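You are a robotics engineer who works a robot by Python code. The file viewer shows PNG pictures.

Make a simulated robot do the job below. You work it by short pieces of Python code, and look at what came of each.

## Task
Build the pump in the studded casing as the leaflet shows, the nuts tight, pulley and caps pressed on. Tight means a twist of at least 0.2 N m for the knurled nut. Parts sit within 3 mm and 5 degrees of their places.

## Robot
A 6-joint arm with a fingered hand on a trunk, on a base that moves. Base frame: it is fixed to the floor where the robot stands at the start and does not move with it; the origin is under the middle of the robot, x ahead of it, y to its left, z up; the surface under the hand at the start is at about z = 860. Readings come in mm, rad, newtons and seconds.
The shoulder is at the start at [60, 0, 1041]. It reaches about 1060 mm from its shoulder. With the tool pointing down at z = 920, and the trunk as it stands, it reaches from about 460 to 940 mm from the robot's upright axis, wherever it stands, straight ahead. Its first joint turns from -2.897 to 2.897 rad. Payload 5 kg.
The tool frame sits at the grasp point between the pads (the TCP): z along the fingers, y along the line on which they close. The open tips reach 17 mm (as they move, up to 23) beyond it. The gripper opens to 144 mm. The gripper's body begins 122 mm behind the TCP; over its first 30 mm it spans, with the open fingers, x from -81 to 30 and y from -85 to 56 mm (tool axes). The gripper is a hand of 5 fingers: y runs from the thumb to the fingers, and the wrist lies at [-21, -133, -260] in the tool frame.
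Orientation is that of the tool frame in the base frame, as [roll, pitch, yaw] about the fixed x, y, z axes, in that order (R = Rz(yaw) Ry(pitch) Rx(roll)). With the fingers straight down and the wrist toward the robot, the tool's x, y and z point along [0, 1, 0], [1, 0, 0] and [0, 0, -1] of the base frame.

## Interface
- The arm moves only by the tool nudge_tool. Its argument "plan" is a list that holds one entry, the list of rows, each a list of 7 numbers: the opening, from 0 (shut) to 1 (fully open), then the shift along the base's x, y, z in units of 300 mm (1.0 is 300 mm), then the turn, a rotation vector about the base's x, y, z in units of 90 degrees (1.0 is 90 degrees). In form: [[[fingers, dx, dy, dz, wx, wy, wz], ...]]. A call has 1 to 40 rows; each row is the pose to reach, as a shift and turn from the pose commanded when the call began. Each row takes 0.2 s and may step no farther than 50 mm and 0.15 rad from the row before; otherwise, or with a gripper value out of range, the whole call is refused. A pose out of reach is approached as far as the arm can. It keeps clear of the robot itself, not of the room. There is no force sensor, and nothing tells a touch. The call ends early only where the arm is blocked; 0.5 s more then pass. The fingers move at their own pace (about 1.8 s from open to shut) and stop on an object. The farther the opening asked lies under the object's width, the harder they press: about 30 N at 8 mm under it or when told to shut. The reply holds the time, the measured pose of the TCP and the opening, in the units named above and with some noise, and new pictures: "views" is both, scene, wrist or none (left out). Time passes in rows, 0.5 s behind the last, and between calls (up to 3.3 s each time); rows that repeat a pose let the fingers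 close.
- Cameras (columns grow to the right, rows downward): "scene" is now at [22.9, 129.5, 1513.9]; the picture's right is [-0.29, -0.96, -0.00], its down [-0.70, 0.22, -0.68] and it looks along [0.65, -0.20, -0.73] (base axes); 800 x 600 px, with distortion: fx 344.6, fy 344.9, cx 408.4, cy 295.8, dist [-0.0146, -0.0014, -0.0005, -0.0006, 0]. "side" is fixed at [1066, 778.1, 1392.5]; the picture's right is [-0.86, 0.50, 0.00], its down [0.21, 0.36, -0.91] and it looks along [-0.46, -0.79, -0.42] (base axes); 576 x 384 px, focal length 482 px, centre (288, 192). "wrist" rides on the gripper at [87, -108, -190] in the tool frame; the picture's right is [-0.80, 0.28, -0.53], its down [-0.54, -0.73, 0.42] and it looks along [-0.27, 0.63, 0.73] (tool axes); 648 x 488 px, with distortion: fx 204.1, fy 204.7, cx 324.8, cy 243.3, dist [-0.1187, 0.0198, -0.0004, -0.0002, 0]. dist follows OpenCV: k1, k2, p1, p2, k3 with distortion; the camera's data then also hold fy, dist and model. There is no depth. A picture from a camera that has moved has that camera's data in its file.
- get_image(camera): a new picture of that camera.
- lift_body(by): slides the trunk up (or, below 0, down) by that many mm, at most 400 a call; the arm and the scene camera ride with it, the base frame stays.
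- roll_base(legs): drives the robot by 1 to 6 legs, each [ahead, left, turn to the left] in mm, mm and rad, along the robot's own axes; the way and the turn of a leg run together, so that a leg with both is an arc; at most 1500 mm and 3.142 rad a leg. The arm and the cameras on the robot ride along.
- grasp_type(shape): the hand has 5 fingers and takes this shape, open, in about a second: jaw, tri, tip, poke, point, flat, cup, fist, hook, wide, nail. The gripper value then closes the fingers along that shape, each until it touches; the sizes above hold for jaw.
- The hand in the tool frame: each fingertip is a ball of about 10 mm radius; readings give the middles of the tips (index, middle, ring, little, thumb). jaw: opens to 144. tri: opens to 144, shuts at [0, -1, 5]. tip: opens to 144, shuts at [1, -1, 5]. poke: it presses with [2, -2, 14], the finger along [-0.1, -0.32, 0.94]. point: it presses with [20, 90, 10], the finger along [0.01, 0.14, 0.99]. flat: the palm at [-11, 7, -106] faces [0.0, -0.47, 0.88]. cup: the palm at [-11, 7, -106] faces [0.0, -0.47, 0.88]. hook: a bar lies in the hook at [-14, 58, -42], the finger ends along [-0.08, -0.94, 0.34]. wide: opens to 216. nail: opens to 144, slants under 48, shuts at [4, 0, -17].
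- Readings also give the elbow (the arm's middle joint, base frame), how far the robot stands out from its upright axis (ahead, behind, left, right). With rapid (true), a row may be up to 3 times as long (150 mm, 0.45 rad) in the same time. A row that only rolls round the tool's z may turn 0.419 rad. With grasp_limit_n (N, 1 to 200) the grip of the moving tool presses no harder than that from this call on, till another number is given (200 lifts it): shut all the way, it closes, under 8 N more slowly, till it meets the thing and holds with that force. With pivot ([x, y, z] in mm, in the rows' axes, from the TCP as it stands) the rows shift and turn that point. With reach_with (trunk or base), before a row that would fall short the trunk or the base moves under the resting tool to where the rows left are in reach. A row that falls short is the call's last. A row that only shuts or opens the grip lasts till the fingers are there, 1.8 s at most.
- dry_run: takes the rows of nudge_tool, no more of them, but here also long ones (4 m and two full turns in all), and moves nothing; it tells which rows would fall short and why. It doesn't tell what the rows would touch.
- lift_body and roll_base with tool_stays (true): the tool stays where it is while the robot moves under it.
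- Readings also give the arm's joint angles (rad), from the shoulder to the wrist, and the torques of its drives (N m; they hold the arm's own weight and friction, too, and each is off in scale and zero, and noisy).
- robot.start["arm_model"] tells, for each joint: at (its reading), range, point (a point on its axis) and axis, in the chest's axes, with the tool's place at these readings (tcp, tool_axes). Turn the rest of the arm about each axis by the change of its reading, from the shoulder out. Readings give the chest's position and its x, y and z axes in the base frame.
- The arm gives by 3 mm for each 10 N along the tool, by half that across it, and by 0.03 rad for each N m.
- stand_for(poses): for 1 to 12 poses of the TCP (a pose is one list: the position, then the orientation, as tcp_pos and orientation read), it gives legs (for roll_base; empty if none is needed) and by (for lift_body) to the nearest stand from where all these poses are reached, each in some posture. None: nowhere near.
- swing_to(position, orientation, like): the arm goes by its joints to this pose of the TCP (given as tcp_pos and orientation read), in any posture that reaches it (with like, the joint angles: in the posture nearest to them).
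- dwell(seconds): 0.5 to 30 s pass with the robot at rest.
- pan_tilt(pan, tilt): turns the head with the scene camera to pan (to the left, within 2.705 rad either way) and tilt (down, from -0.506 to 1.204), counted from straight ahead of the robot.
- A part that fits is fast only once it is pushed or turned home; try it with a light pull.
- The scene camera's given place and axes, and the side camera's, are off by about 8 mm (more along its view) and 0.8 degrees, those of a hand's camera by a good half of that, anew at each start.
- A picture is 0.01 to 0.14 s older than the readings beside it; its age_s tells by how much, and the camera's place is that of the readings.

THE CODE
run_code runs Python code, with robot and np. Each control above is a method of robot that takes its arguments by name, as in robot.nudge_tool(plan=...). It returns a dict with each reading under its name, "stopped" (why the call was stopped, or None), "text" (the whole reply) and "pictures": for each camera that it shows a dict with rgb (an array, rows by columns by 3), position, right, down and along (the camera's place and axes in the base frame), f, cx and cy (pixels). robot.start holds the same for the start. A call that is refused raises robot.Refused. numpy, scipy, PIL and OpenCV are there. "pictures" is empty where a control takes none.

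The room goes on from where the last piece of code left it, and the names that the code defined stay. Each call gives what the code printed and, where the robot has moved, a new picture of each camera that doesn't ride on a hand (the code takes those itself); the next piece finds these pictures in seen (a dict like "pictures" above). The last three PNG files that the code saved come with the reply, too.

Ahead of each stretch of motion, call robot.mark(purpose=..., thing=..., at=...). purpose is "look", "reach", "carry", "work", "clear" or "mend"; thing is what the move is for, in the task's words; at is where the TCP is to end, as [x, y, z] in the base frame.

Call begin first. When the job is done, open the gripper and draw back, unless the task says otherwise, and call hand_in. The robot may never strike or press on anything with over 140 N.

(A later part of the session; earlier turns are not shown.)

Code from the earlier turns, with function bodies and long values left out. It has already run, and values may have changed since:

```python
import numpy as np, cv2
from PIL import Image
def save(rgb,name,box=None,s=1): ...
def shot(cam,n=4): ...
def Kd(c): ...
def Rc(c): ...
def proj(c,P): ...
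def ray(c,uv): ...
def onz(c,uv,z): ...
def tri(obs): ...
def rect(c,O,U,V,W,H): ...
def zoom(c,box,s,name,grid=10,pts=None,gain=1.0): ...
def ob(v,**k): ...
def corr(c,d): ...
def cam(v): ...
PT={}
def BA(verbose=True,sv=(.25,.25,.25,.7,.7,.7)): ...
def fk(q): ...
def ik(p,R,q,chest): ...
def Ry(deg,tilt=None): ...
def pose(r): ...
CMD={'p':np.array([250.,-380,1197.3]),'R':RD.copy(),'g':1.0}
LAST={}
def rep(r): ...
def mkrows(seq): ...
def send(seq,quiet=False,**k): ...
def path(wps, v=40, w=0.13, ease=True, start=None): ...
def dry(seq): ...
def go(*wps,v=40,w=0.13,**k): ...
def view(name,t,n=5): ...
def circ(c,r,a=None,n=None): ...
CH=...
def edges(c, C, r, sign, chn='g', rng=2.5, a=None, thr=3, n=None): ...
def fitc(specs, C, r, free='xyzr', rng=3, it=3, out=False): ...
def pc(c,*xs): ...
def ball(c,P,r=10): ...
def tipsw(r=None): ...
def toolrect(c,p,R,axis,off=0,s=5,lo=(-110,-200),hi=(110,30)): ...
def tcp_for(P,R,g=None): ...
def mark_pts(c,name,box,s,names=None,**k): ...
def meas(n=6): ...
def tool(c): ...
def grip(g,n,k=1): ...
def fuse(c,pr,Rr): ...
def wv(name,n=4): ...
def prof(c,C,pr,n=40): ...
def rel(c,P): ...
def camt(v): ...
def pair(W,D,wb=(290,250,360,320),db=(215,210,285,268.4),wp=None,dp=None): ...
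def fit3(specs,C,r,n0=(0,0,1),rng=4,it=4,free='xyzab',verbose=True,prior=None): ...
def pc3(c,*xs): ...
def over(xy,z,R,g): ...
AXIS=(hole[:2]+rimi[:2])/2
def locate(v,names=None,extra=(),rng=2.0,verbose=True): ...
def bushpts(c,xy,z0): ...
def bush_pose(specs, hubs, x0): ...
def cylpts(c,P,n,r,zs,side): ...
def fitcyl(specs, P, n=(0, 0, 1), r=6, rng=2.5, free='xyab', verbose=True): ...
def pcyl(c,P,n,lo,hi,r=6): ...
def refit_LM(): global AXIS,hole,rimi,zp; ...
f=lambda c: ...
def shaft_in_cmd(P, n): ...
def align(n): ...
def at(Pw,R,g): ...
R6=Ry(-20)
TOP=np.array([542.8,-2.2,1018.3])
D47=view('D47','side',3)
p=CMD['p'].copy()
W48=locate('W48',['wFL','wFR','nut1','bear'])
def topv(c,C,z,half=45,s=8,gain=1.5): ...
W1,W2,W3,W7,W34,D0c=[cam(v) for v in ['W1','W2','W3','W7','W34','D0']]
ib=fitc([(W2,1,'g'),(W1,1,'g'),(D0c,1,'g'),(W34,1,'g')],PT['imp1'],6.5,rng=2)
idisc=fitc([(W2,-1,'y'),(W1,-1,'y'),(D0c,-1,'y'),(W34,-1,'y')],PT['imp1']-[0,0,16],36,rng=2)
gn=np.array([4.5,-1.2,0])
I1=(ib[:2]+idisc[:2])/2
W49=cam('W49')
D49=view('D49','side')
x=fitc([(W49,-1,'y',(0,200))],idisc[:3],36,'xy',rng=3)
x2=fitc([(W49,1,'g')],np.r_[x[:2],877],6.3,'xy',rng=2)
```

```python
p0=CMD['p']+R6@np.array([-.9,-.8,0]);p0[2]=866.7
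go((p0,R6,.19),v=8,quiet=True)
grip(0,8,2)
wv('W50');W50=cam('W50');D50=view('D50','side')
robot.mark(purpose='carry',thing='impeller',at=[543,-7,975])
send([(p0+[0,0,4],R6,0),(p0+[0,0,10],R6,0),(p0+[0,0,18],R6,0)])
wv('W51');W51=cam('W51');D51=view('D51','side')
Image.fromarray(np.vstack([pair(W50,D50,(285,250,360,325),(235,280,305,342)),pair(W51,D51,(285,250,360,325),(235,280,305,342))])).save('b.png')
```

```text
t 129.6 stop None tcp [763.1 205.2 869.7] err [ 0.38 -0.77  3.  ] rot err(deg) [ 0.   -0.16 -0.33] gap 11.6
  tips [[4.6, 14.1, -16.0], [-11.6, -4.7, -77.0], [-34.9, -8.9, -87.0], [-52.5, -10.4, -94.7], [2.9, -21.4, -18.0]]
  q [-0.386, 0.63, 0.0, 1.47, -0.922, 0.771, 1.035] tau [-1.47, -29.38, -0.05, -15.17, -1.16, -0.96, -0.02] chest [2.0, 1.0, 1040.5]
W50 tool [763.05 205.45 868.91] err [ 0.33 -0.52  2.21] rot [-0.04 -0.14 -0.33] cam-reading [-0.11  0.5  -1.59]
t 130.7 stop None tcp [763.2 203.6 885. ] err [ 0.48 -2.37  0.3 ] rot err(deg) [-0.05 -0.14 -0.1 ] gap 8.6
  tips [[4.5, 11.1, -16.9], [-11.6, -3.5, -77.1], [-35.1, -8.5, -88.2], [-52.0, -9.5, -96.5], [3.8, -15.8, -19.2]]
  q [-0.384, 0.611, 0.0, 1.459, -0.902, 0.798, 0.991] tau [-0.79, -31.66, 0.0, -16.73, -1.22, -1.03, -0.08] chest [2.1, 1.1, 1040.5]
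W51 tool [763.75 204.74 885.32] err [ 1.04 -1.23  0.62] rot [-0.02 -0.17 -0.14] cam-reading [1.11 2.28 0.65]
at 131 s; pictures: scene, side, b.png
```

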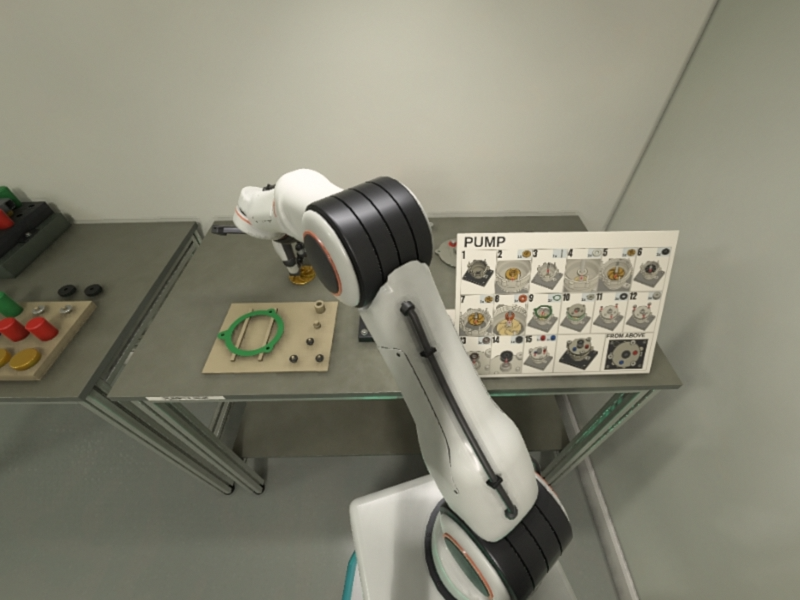

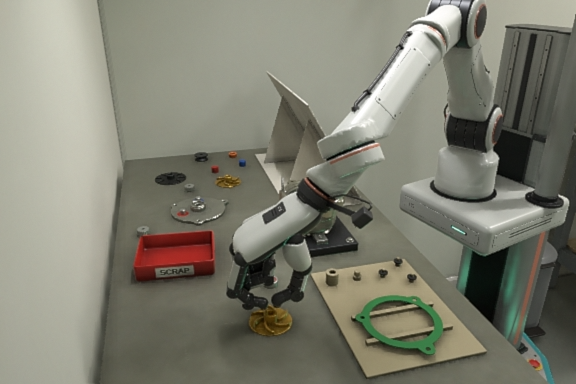

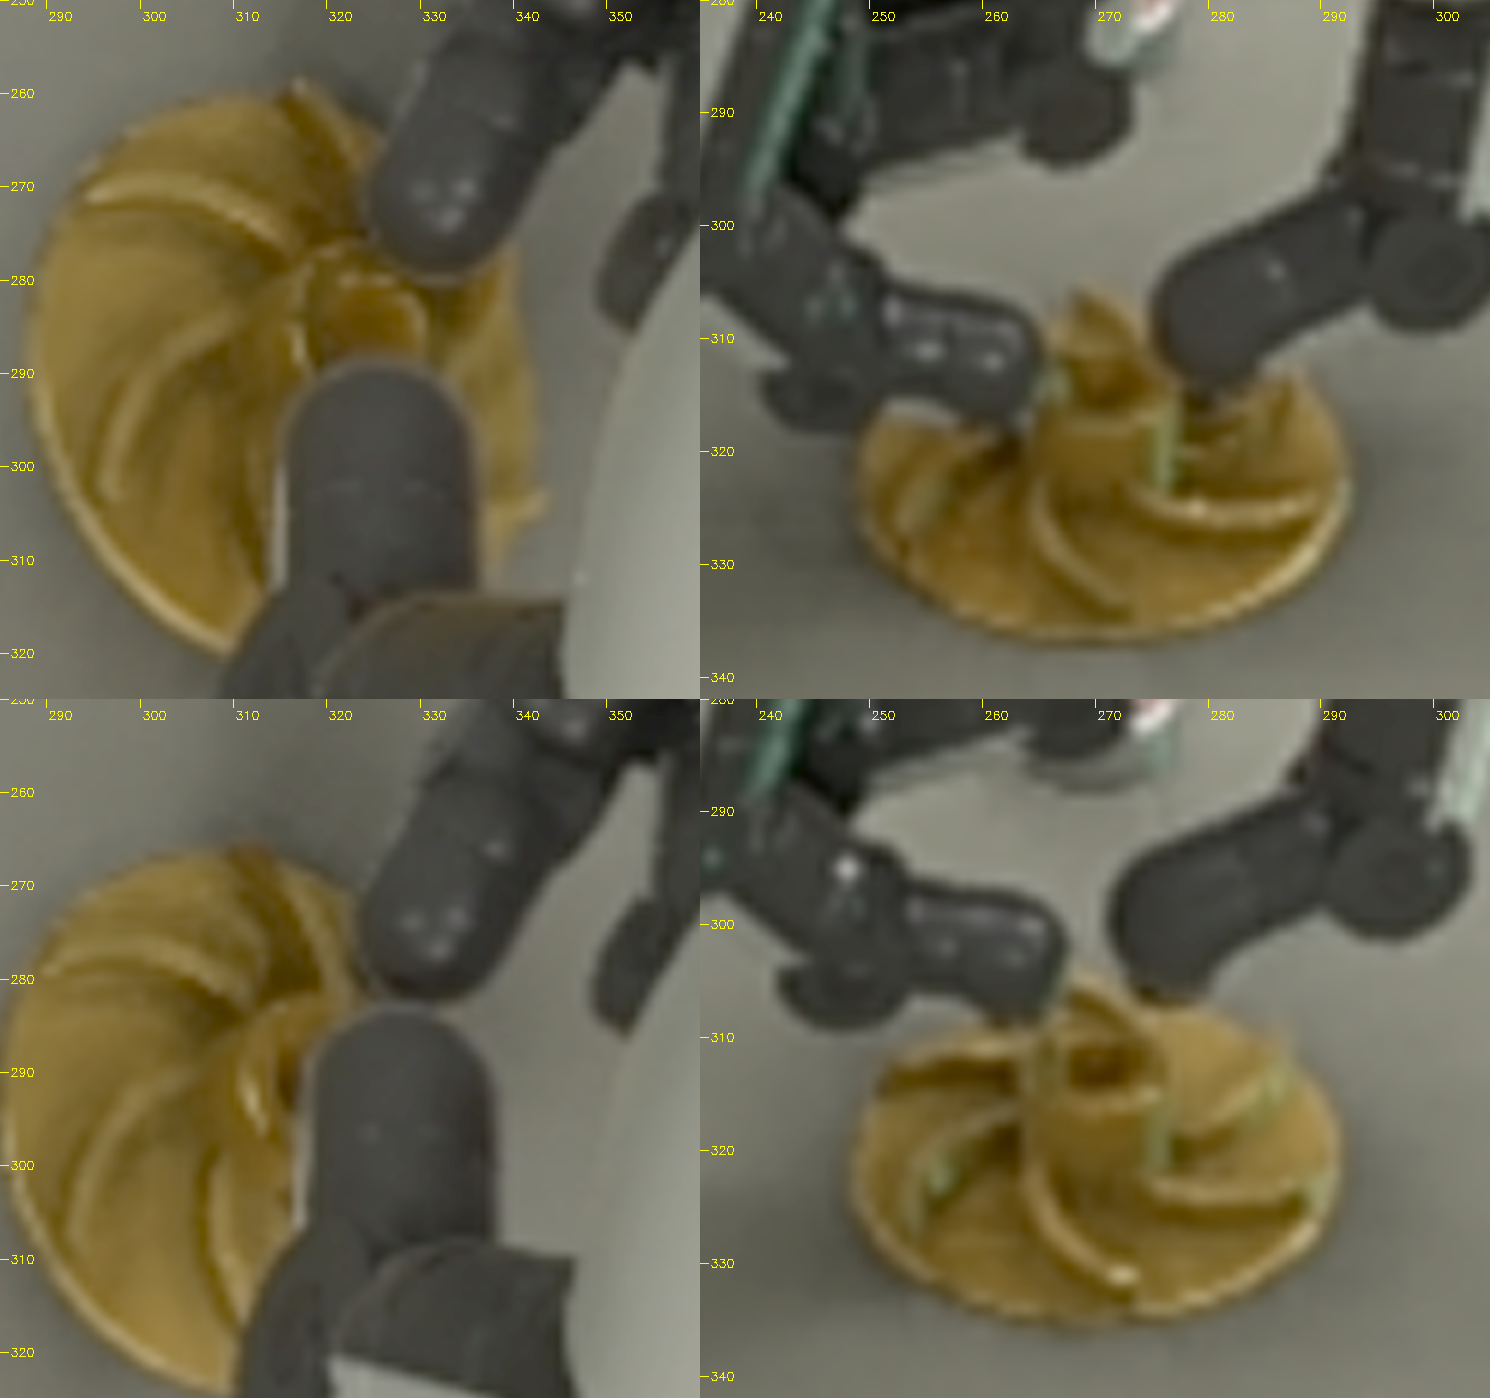

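```python
x=fitc([(W51,-1,'y',(0,200)),(D51,-1,'y')],idisc[:3],36,'xy',rng=4);print(rel(W51,x))
x=fitc([(W51,-1,'y',(0,200))],x[:3],36,'xy',rng=2);print(rel(W51,x))
def Rn(yaw,t=-5): return Ry(yaw,(t,0,0))
GN=np.array([4.4,-2.3,-9.9])   # top of a hub in the nail pinch, tool frame
R7=Rn(-20);err=W51['tp']-CMD['p'];err[2]=1.8
Hb=np.r_[x[:2],877]
robot.mark(purpose='mend',thing='impeller',at=list(at(Hb,R7,GN)))
p0=at(Hb-[0,0,.4],R7,GN)-err*[.6,.4,1]
send([(CMD['p'],CMD['R'],.2)]+path([(p0+[0,0,14],R7,.2),(p0,R7,.19)],v=8,start=(CMD['p'],CMD['R'],.2)))
wv('W52');W52=cam('W52');x=fitc([(W52,-1,'y',(0,200))],x[:3],36,'xy',rng=3);print('hub top in tool',rel(W52,np.r_[x[:2],877]))
```

```text
circle [761.51 207.56 860.45  36.  ] n [44, 84] res 0.3
[ 1.87 -3.15 24.86]
circle [761.31 207.42 860.45  36.  ] n [43] res 0.11
[ 1.66 -3.29 24.86]
t 133.2 stop None tcp [763.3 202.2 866.1] err [ 1.15 -0.5   0.96] rot err(deg) [-0.06  0.   -0.33] gap 28.0
  tips [[3.4, 24.1, -15.5], [-12.3, -5.2, -67.6], [-34.6, -10.1, -77.6], [-51.8, -11.6, -87.9], [2.6, -25.7, -18.2]]
  q [-0.405, 0.604, 0.0, 1.557, -1.114, 0.71, 1.26] tau [-0.53, -30.73, -0.21, -15.7, -1.56, -0.7, 0.04] chest [2.1, 1.2, 1040.5]
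W52 tool [763.03 202.15 865.45] err [ 0.88 -0.55  0.31] rot [-0.09 -0.11 -0.26] cam-reading [-0.55 -0.09 -1.3 ]
circle [761.82 206.96 860.45  36.  ] n [41] res 0.2
hub top in tool [  4.08  -1.75 -11.76]
at 133 s; pictures: scene, side
```

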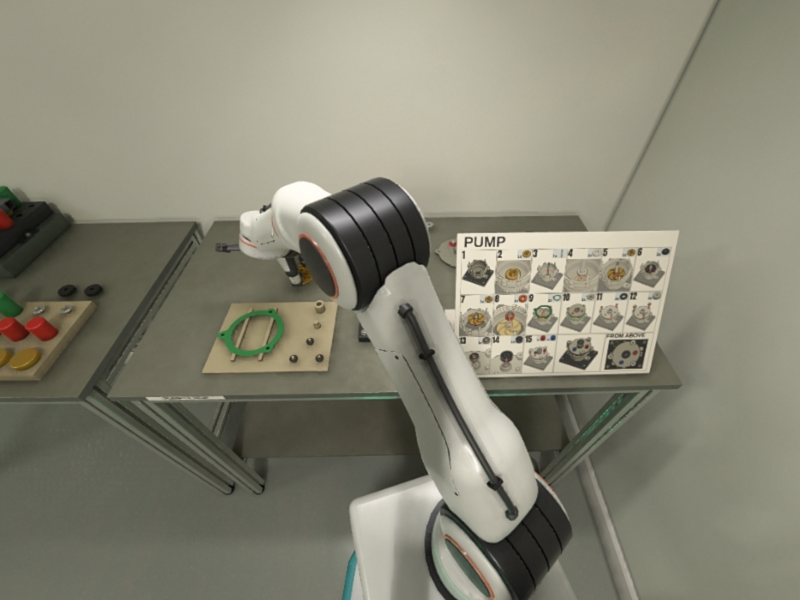

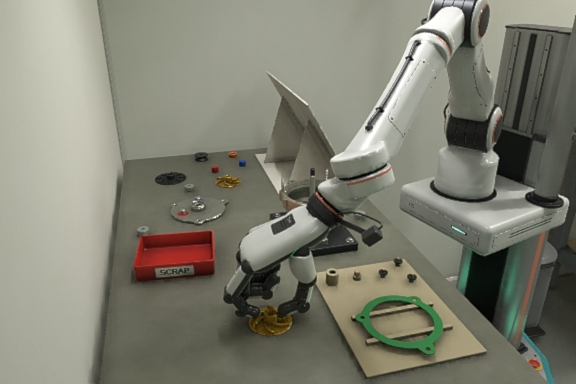

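```python
p0=CMD['p'].copy()
grip(0,9,2)
wv('W53');W53=cam('W53');D53=view('D53','side')
robot.mark(purpose='carry',thing='impeller',at=[543,-7,975])
send([(p0+[0,0,4],R7,0),(p0+[0,0,10],R7,0),(p0+[0,0,18],R7,0)])
wv('W54');W54=cam('W54');D54=view('D54','side')
Image.fromarray(np.vstack([pair(W53,D53,(285,250,360,325),(235,280,305,342)),pair(W54,D54,(285,250,360,325),(235,280,305,342))])).save('a.png')
```

```text
t 134.8 stop None tcp [762.5 203.7 866. ] err [0.35 1.   0.86] rot err(deg) [-0.12 -0.16 -0.21] gap 15.3
  tips [[5.3, 15.0, -17.5], [-13.3, -5.9, -76.5], [-35.3, -9.6, -86.5], [-51.8, -10.4, -95.8], [3.1, -21.2, -17.8]]
  q [-0.405, 0.602, 0.0, 1.559, -1.114, 0.71, 1.26] tau [0.02, -29.08, 0.02, -14.83, -1.38, -0.62, 0.0] chest [1.8, 1.1, 1040.5]
W53 tool [762.03 203.3  866.44] err [-0.12  0.6   1.3 ] rot [-0.1  -0.17 -0.2 ] cam-reading [-0.94 -0.8   0.89]
t 135.9 stop None tcp [762.5 203.7 883.3] err [0.35 1.   0.16] rot err(deg) [-0.01 -0.2  -0.16] gap 4.1
  tips [[5.0, 8.8, -16.5], [-12.6, -5.9, -72.2], [-35.9, -9.5, -84.9], [-51.5, -10.7, -93.0], [3.5, -14.3, -18.9]]
  q [-0.405, 0.579, 0.0, 1.545, -1.08, 0.737, 1.204] tau [-0.23, -29.7, 0.21, -16.28, -1.43, -0.89, 0.02] chest [2.1, 1.1, 1040.4]
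W54 tool [762.27 203.74 883.63] err [0.13 1.04 0.49] rot [ 0.   -0.2  -0.16] cam-reading [-0.46  0.09  0.66]
at 136 s; pictures: scene, side, a.png
```

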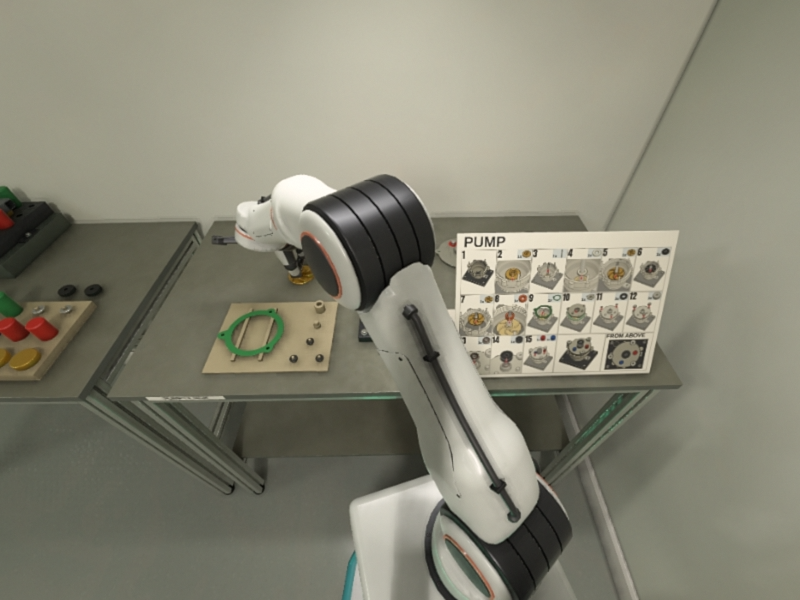

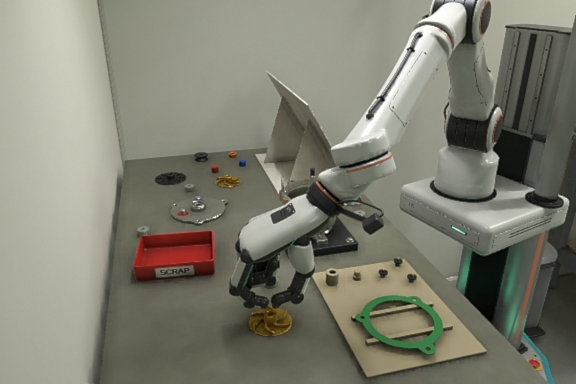

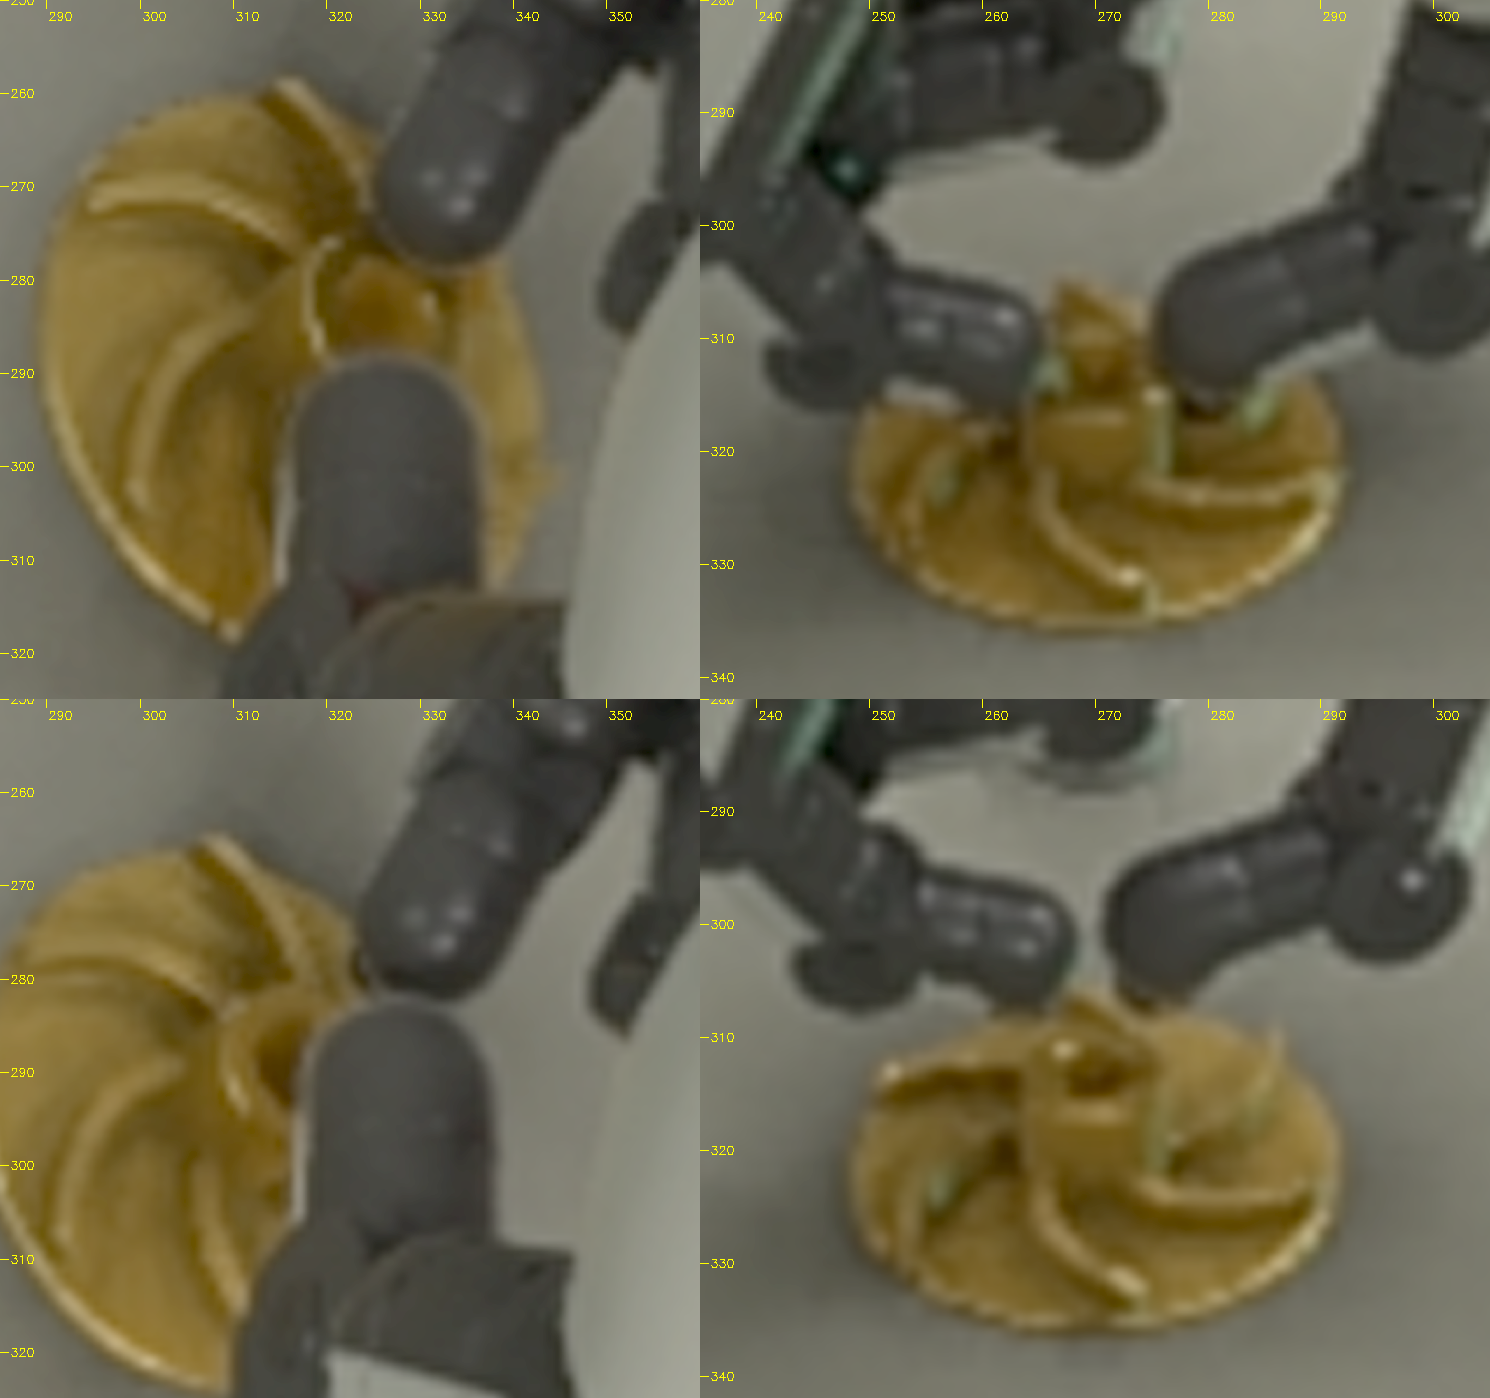

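```python
x=fitc([(W54,-1,'y',(0,200))],x[:3],36,'xy',rng=3);print(rel(W54,x))
R7=Rn(-20,-3.5);err=W54['tp']-CMD['p'];Hb=np.r_[x[:2],877]
robot.mark(purpose='mend',thing='impeller',at=list(at(Hb,R7,GN)))
p0=at(Hb,R7,GN)-np.r_[err[:2]*.7,1.0]
send([(CMD['p'],CMD['R'],.2)]+path([(p0+[0,0,13],R7,.2),(p0,R7,.19)],v=8,start=(CMD['p'],CMD['R'],.2)),quiet=True,grasp_limit_n=24)
grip(0,24,4)
wv('W55');W55=cam('W55');D55=view('D55','side');x=fitc([(W55,-1,'y',(0,200))],x[:3],36,'xy',rng=3);print('hub top in tool',rel(W55,np.r_[x[:2],877]))
send([(p0+[0,0,z],R7,0) for z in (2,4.5,7.5)])
wv('W56');W56=cam('W56');D56=view('D56','side')
Image.fromarray(np.vstack([pair(W55,D55,(285,250,360,325),(235,280,305,342)),pair(W56,D56,(285,250,360,325),(235,280,305,342))])).save('b.png')
```

```text
circle [760.79 210.29 860.45  36.  ] n [44] res 0.19
[ 5.6  -5.73 22.76]
t 143.9 stop None tcp [762.1 204.8 867.8] err [0.18 0.37 1.54] rot err(deg) [-0.29 -0.29 -0.1 ] gap 12.5
  tips [[4.6, 13.4, -15.7], [-11.9, -5.2, -72.2], [-35.9, -9.3, -83.0], [-51.8, -11.2, -90.4], [3.4, -21.5, -18.2]]
  q [-0.403, 0.611, 0.0, 1.531, -1.058, 0.731, 1.19] tau [-0.06, -28.76, 0.16, -15.11, -1.41, -0.77, -0.08] chest [1.8, 1.1, 1040.5]
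W55 tool [762.39 205.04 867.71] err [0.47 0.6  1.45] rot [-0.23 -0.26 -0.11] cam-reading [ 0.59  0.47 -0.17]
circle [760.52 209.99 860.45  36.  ] n [40] res 0.19
hub top in tool [ 3.98 -2.83 -9.51]
t 145.0 stop None tcp [762.5 203.2 873. ] err [ 0.58 -1.23 -0.76] rot err(deg) [-0.25 -0.18 -0.1 ] gap 9.8
  tips [[5.1, 15.6, -15.3], [-11.4, -5.1, -74.9], [-36.2, -8.5, -86.4], [-50.1, -10.0, -93.9], [3.0, -19.6, -17.3]]
  q [-0.403, 0.602, 0.0, 1.529, -1.049, 0.738, 1.175] tau [-0.57, -31.15, -0.11, -17.38, -1.6, -0.93, 0.06] chest [2.2, 1.1, 1040.4]
W56 tool [762.25 203.66 872.26] err [ 0.33 -0.77 -1.5 ] rot [-0.27 -0.15 -0.14] cam-reading [-0.49  0.92 -1.49]
at 145 s; pictures: scene, side, b.png
```

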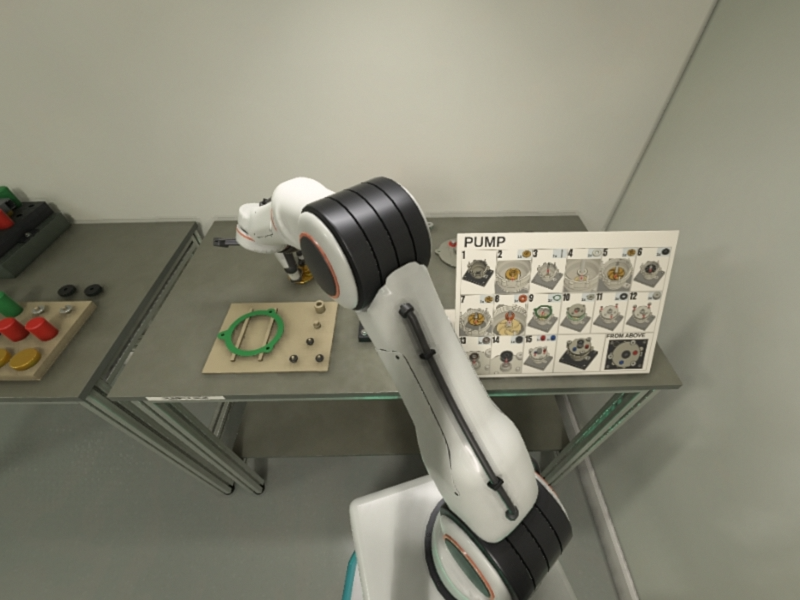

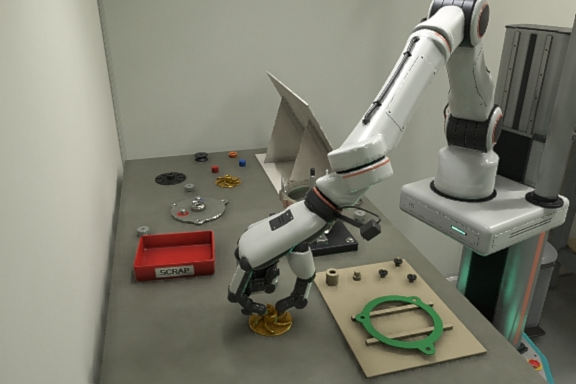

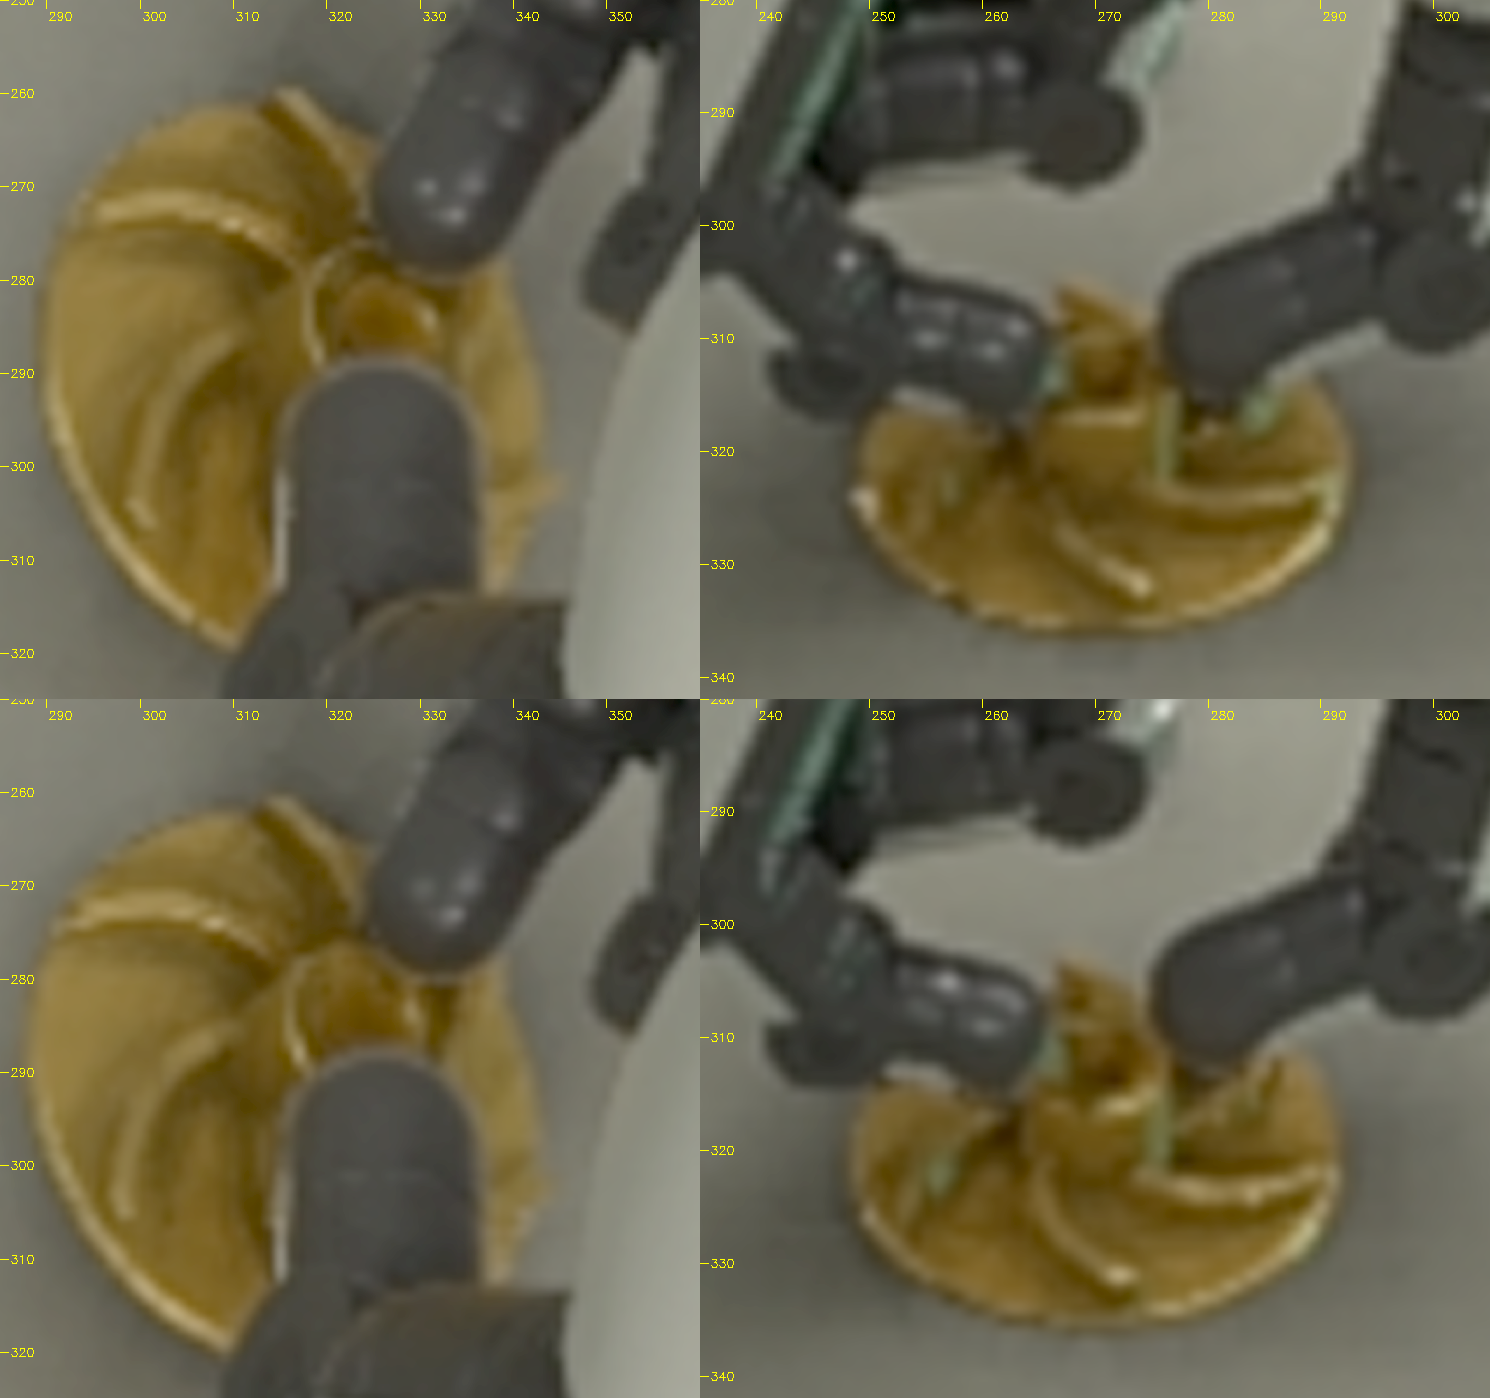

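```python
def imp_pose(W,D,C,n0=(0,0,1),ar=(0,200)):
    F=fit3([(W,-1,'y',ar,6),(D,-1,'y',(0,360),6)],C,36,n0,rng=3);print('   disc in tool',rel(W,F[0]),'hub top',rel(W,F[0]+16.5*F[2]),'n',W['tR'].T@F[2]);return F
F=imp_pose(W55,D55,x[:3]);F=imp_pose(W56,D56,x[:3]+[0,0,2])
send([(p0+[0,0,z],R7,0) for z in (9.5,11.5)])
wv('W57');W57=cam('W57');D57=view('D57','side',8);F=imp_pose(W57,D57,F[0]+[0,0,3],F[2])
Image.fromarray(pair(W57,D57,(285,250,360,325),(235,280,305,342),pc3(W57,F),pc3(D57,F))).save('a.png')
```

```text
centre [761.32 209.23 859.02] r 36.0 tilt x,y deg [-0.3  1.2] n [39, 65] res 0.2
   disc in tool [ 3.59 -3.02  8.51] hub top [ 3.84 -2.12 -7.97] n [ 0.02  0.05 -1.  ]
centre [761.72 207.51 860.64] r 36.0 tilt x,y deg [0.57 3.65] n [40, 66] res 0.15
   disc in tool [ 3.47 -2.58 11.46] hub top [ 4.45 -1.72 -4.99] n [ 0.06  0.05 -1.  ]
t 145.9 stop None tcp [762.  205.  879.4] err [0.08 0.57 1.64] rot err(deg) [-0.29 -0.29 -0.1 ] gap 9.5
  tips [[3.9, 14.1, -15.0], [-11.8, -3.5, -83.5], [-35.9, -6.3, -93.1], [-52.4, -8.2, -100.0], [3.0, -19.6, -17.3]]
  q [-0.401, 0.593, 0.0, 1.529, -1.042, 0.745, 1.161] tau [-0.49, -30.84, -0.21, -17.07, -1.49, -0.97, 0.01] chest [2.1, 1.1, 1040.5]
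W57 tool [761.53 204.47 878.47] err [-0.39  0.04  0.71] rot [-0.29 -0.25 -0.17] cam-reading [-0.94 -1.06 -1.86]
centre [761.77 207.64 864.78] r 36.0 tilt x,y deg [-1.21  1.77] n [41, 65] res 0.11
   disc in tool [ 3.1  -1.78 13.59] hub top [ 3.41 -1.18 -2.9 ] n [ 0.02  0.04 -1.  ]
at 146 s; pictures: scene, side, a.png
```

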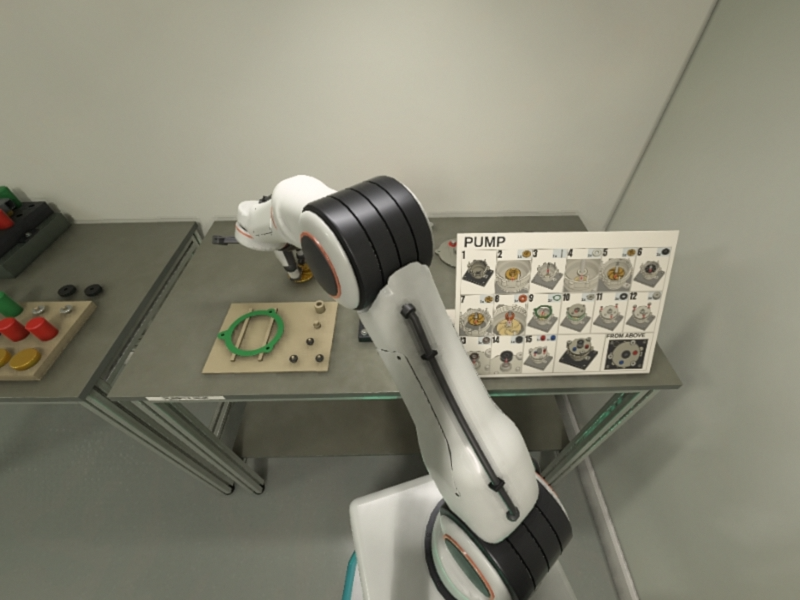

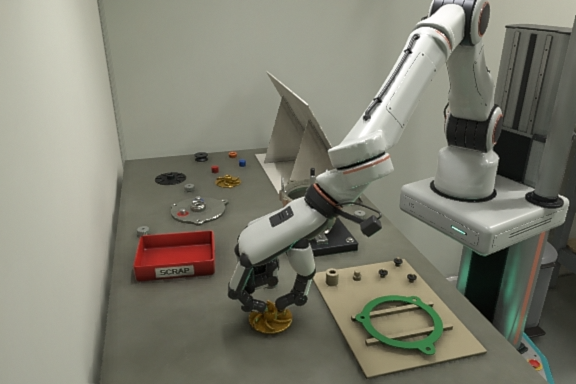

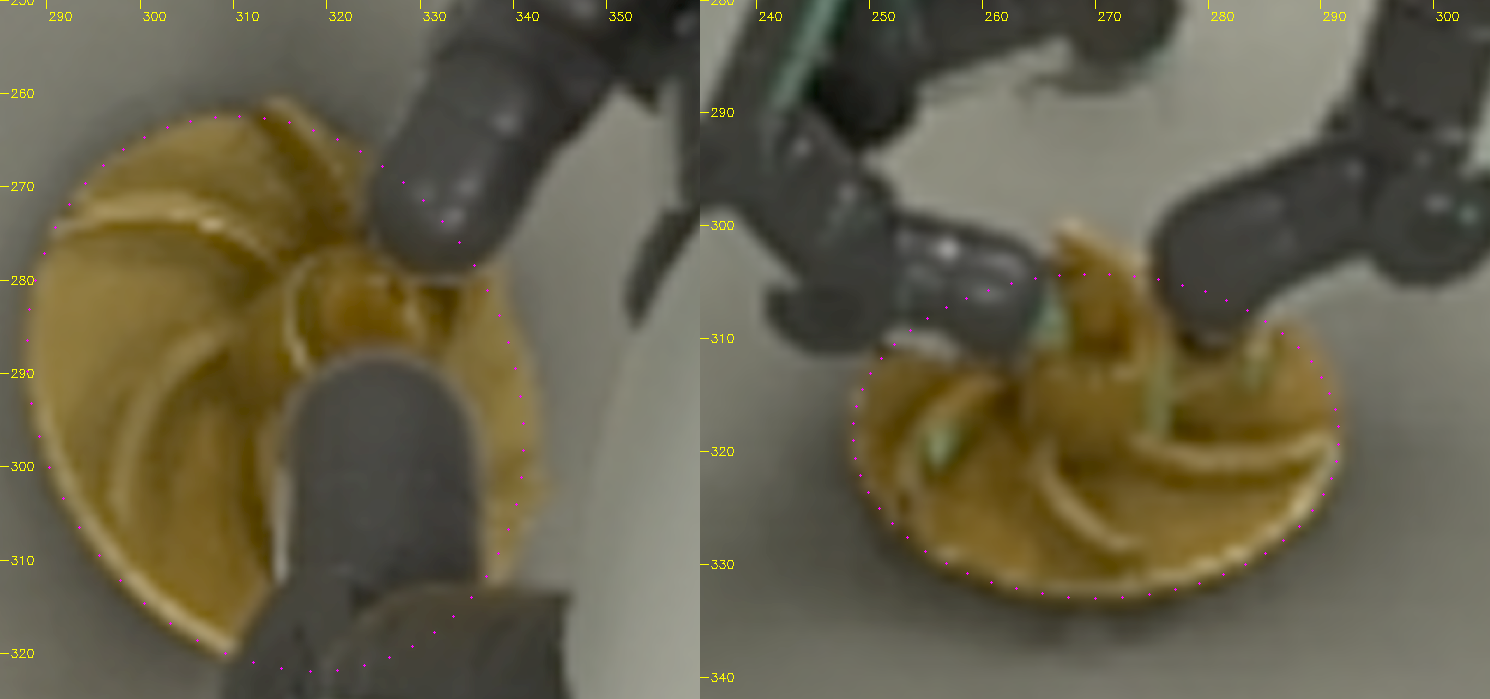

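```python
send([(p0+[0,0,z],R7,0) for z in (15,20,25,28,28,28)])
wv('W58');W58=cam('W58');D58=view('D58','side',8)
def shift(a,b,box):
    x0,y0,x1,y1=box;A=CH['y'](a['rgb'].astype(np.float32))[y0:y1,x0:x1];B=CH['y'](b['rgb'].astype(np.float32))[y0:y1,x0:x1]
    M=np.eye(2,3,dtype=np.float32);_,M=cv2.findTransformECC(np.ascontiguousarray(A),np.ascontiguousarray(B),M,cv2.MOTION_TRANSLATION);return M[:,2]
for a,b in [(W55,W56),(W56,W57),(W57,W58)]: print(shift(a,b,(283,256,320,325)))
Image.fromarray(pair(W58,D58,(285,250,360,325),(235,275,305,337))).save('b.png')
```

```text
t 147.3 stop None tcp [763.4 203.3 894.3] err [ 1.48 -1.13  0.04] rot err(deg) [-0.29 -0.29 -0.1 ] gap 8.2
  tips [[3.2, 15.1, -15.1], [-11.8, -3.5, -83.5], [-35.8, -5.7, -92.4], [-52.4, -8.2, -100.0], [3.0, -19.6, -17.3]]
  q [-0.401, 0.576, 0.0, 1.515, -1.018, 0.77, 1.115] tau [-0.92, -31.37, -0.01, -16.59, -1.61, -1.01, -0.01] chest [2.1, 1.1, 1040.5]
W58 tool [763.1  203.8  893.89] err [ 1.18 -0.64 -0.37] rot [-0.32 -0.25 -0.11] cam-reading [-0.6   1.   -0.82]
[-1.15  0.62]
[0.02 0.16]
[-0.35  0.02]
at 147 s; pictures: scene, side, b.png
```

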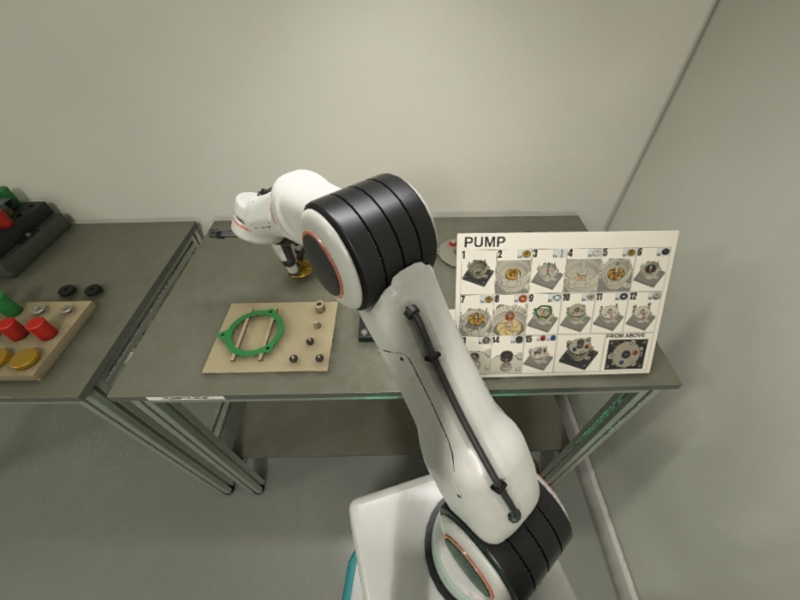

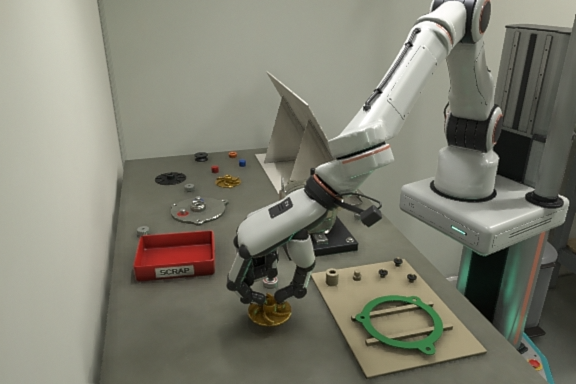

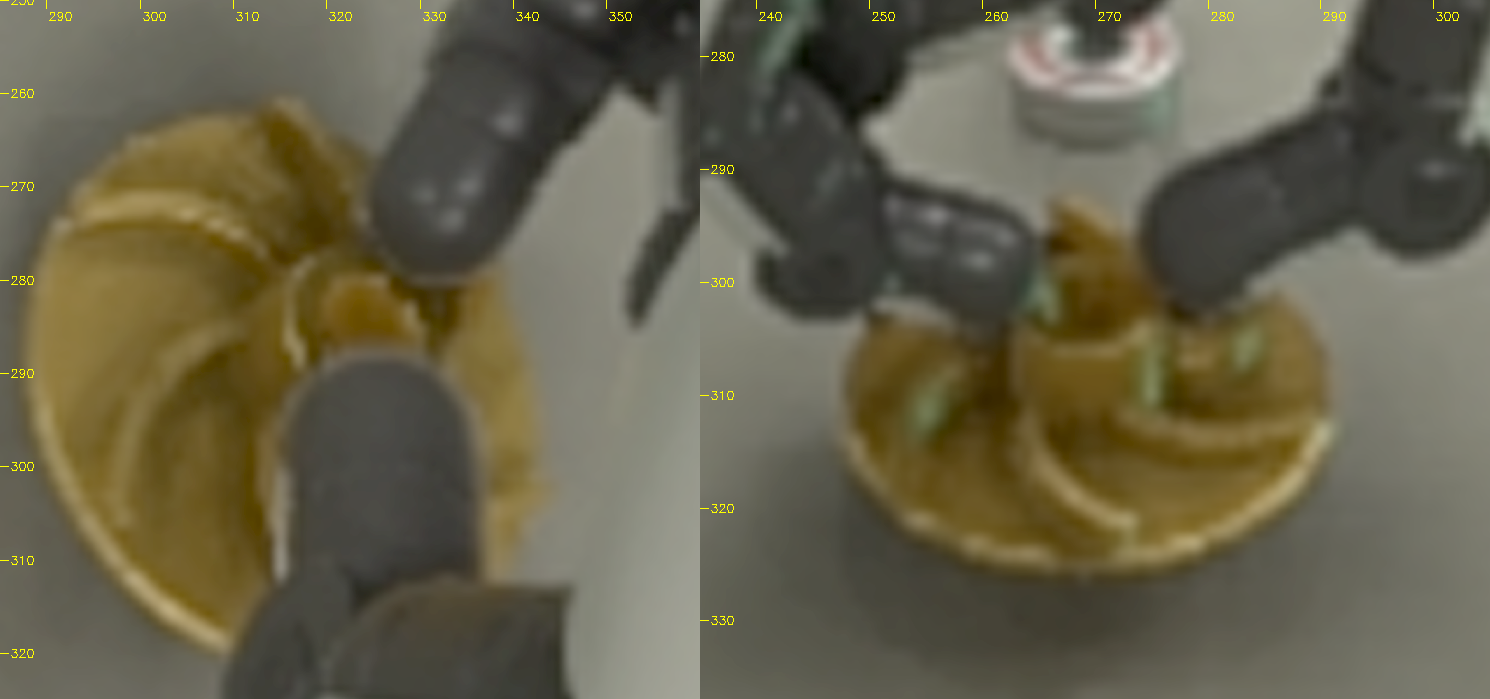

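```python
print(AXIS,TOP,GN)
S=view('S59','scene',3);D=view('D59','side',3)
Image.fromarray(S['rgb']).save('a.png');zoom(D,(150,130,400,300),4,'b.png',gain=1.3)
```

```text
[542.72  -1.69] [ 542.8   -2.2 1018.3] [ 4.4 -2.3 -9.9]
at 147 s; pictures: a.png, b.png
```

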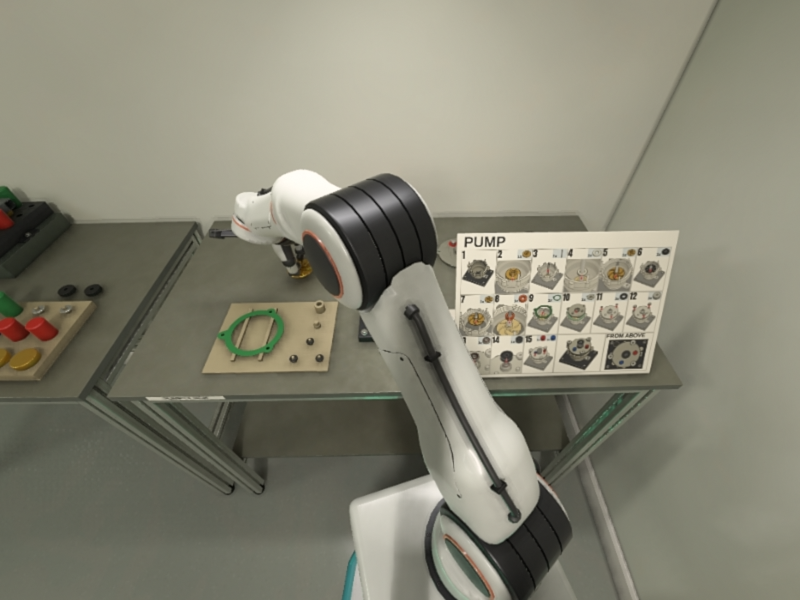

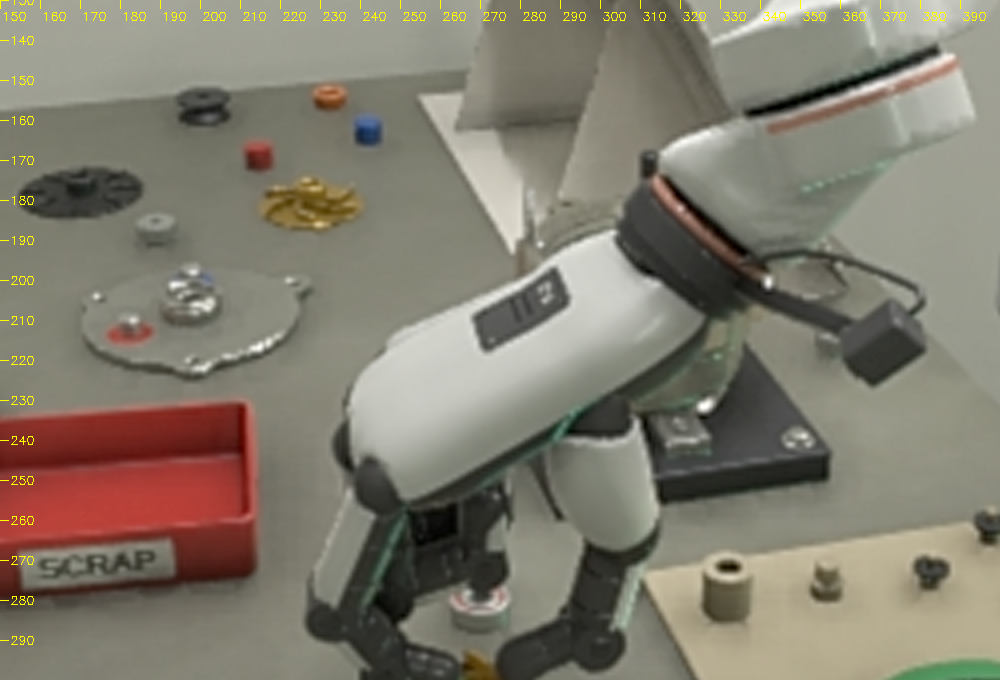

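```python
W=wv('W59');
try: W=locate('W59')
except Exception as e: print(e)
D=cam('D59')
C=W['tp']+W['tR']@np.array([3.6,-1.5,12.5])
F=imp_pose(W,D,C)
a=np.linspace(0,2*np.pi,60)
im=pair(W,D,(270,230,380,340),(225,265,305,330),proj(W,circ(F[0],36,a,F[2])),proj(D,circ(F[0],36,a,F[2])))
Image.fromarray(im).save('c.png')
print(shift(cam('W58'),W,(300,290,360,325)))
Image.fromarray(W['rgb']).save('a.png')
```

```text
W59 tool [763.1  203.8  893.89] err [ 1.18 -0.64 -0.37] rot [-0.32 -0.25 -0.11] cam-reading [-0.6   1.   -0.82]
W59 located by 1 d [ 0.63 -0.11  0.37  0.13 -0.01 -0.05] res 0.2 tool [763.37 203.12 894.04] err [ 1.45 -1.31 -0.22]
centre [762.71 206.87 880.93] r 36.0 tilt x,y deg [2.33 2.92] n [39, 66] res 0.11
   disc in tool [ 3.35 -2.78 12.94] hub top [ 4.3  -1.34 -3.47] n [ 0.06  0.09 -0.99]
[0.01 0.02]
at 147 s; pictures: c.png, a.png
```

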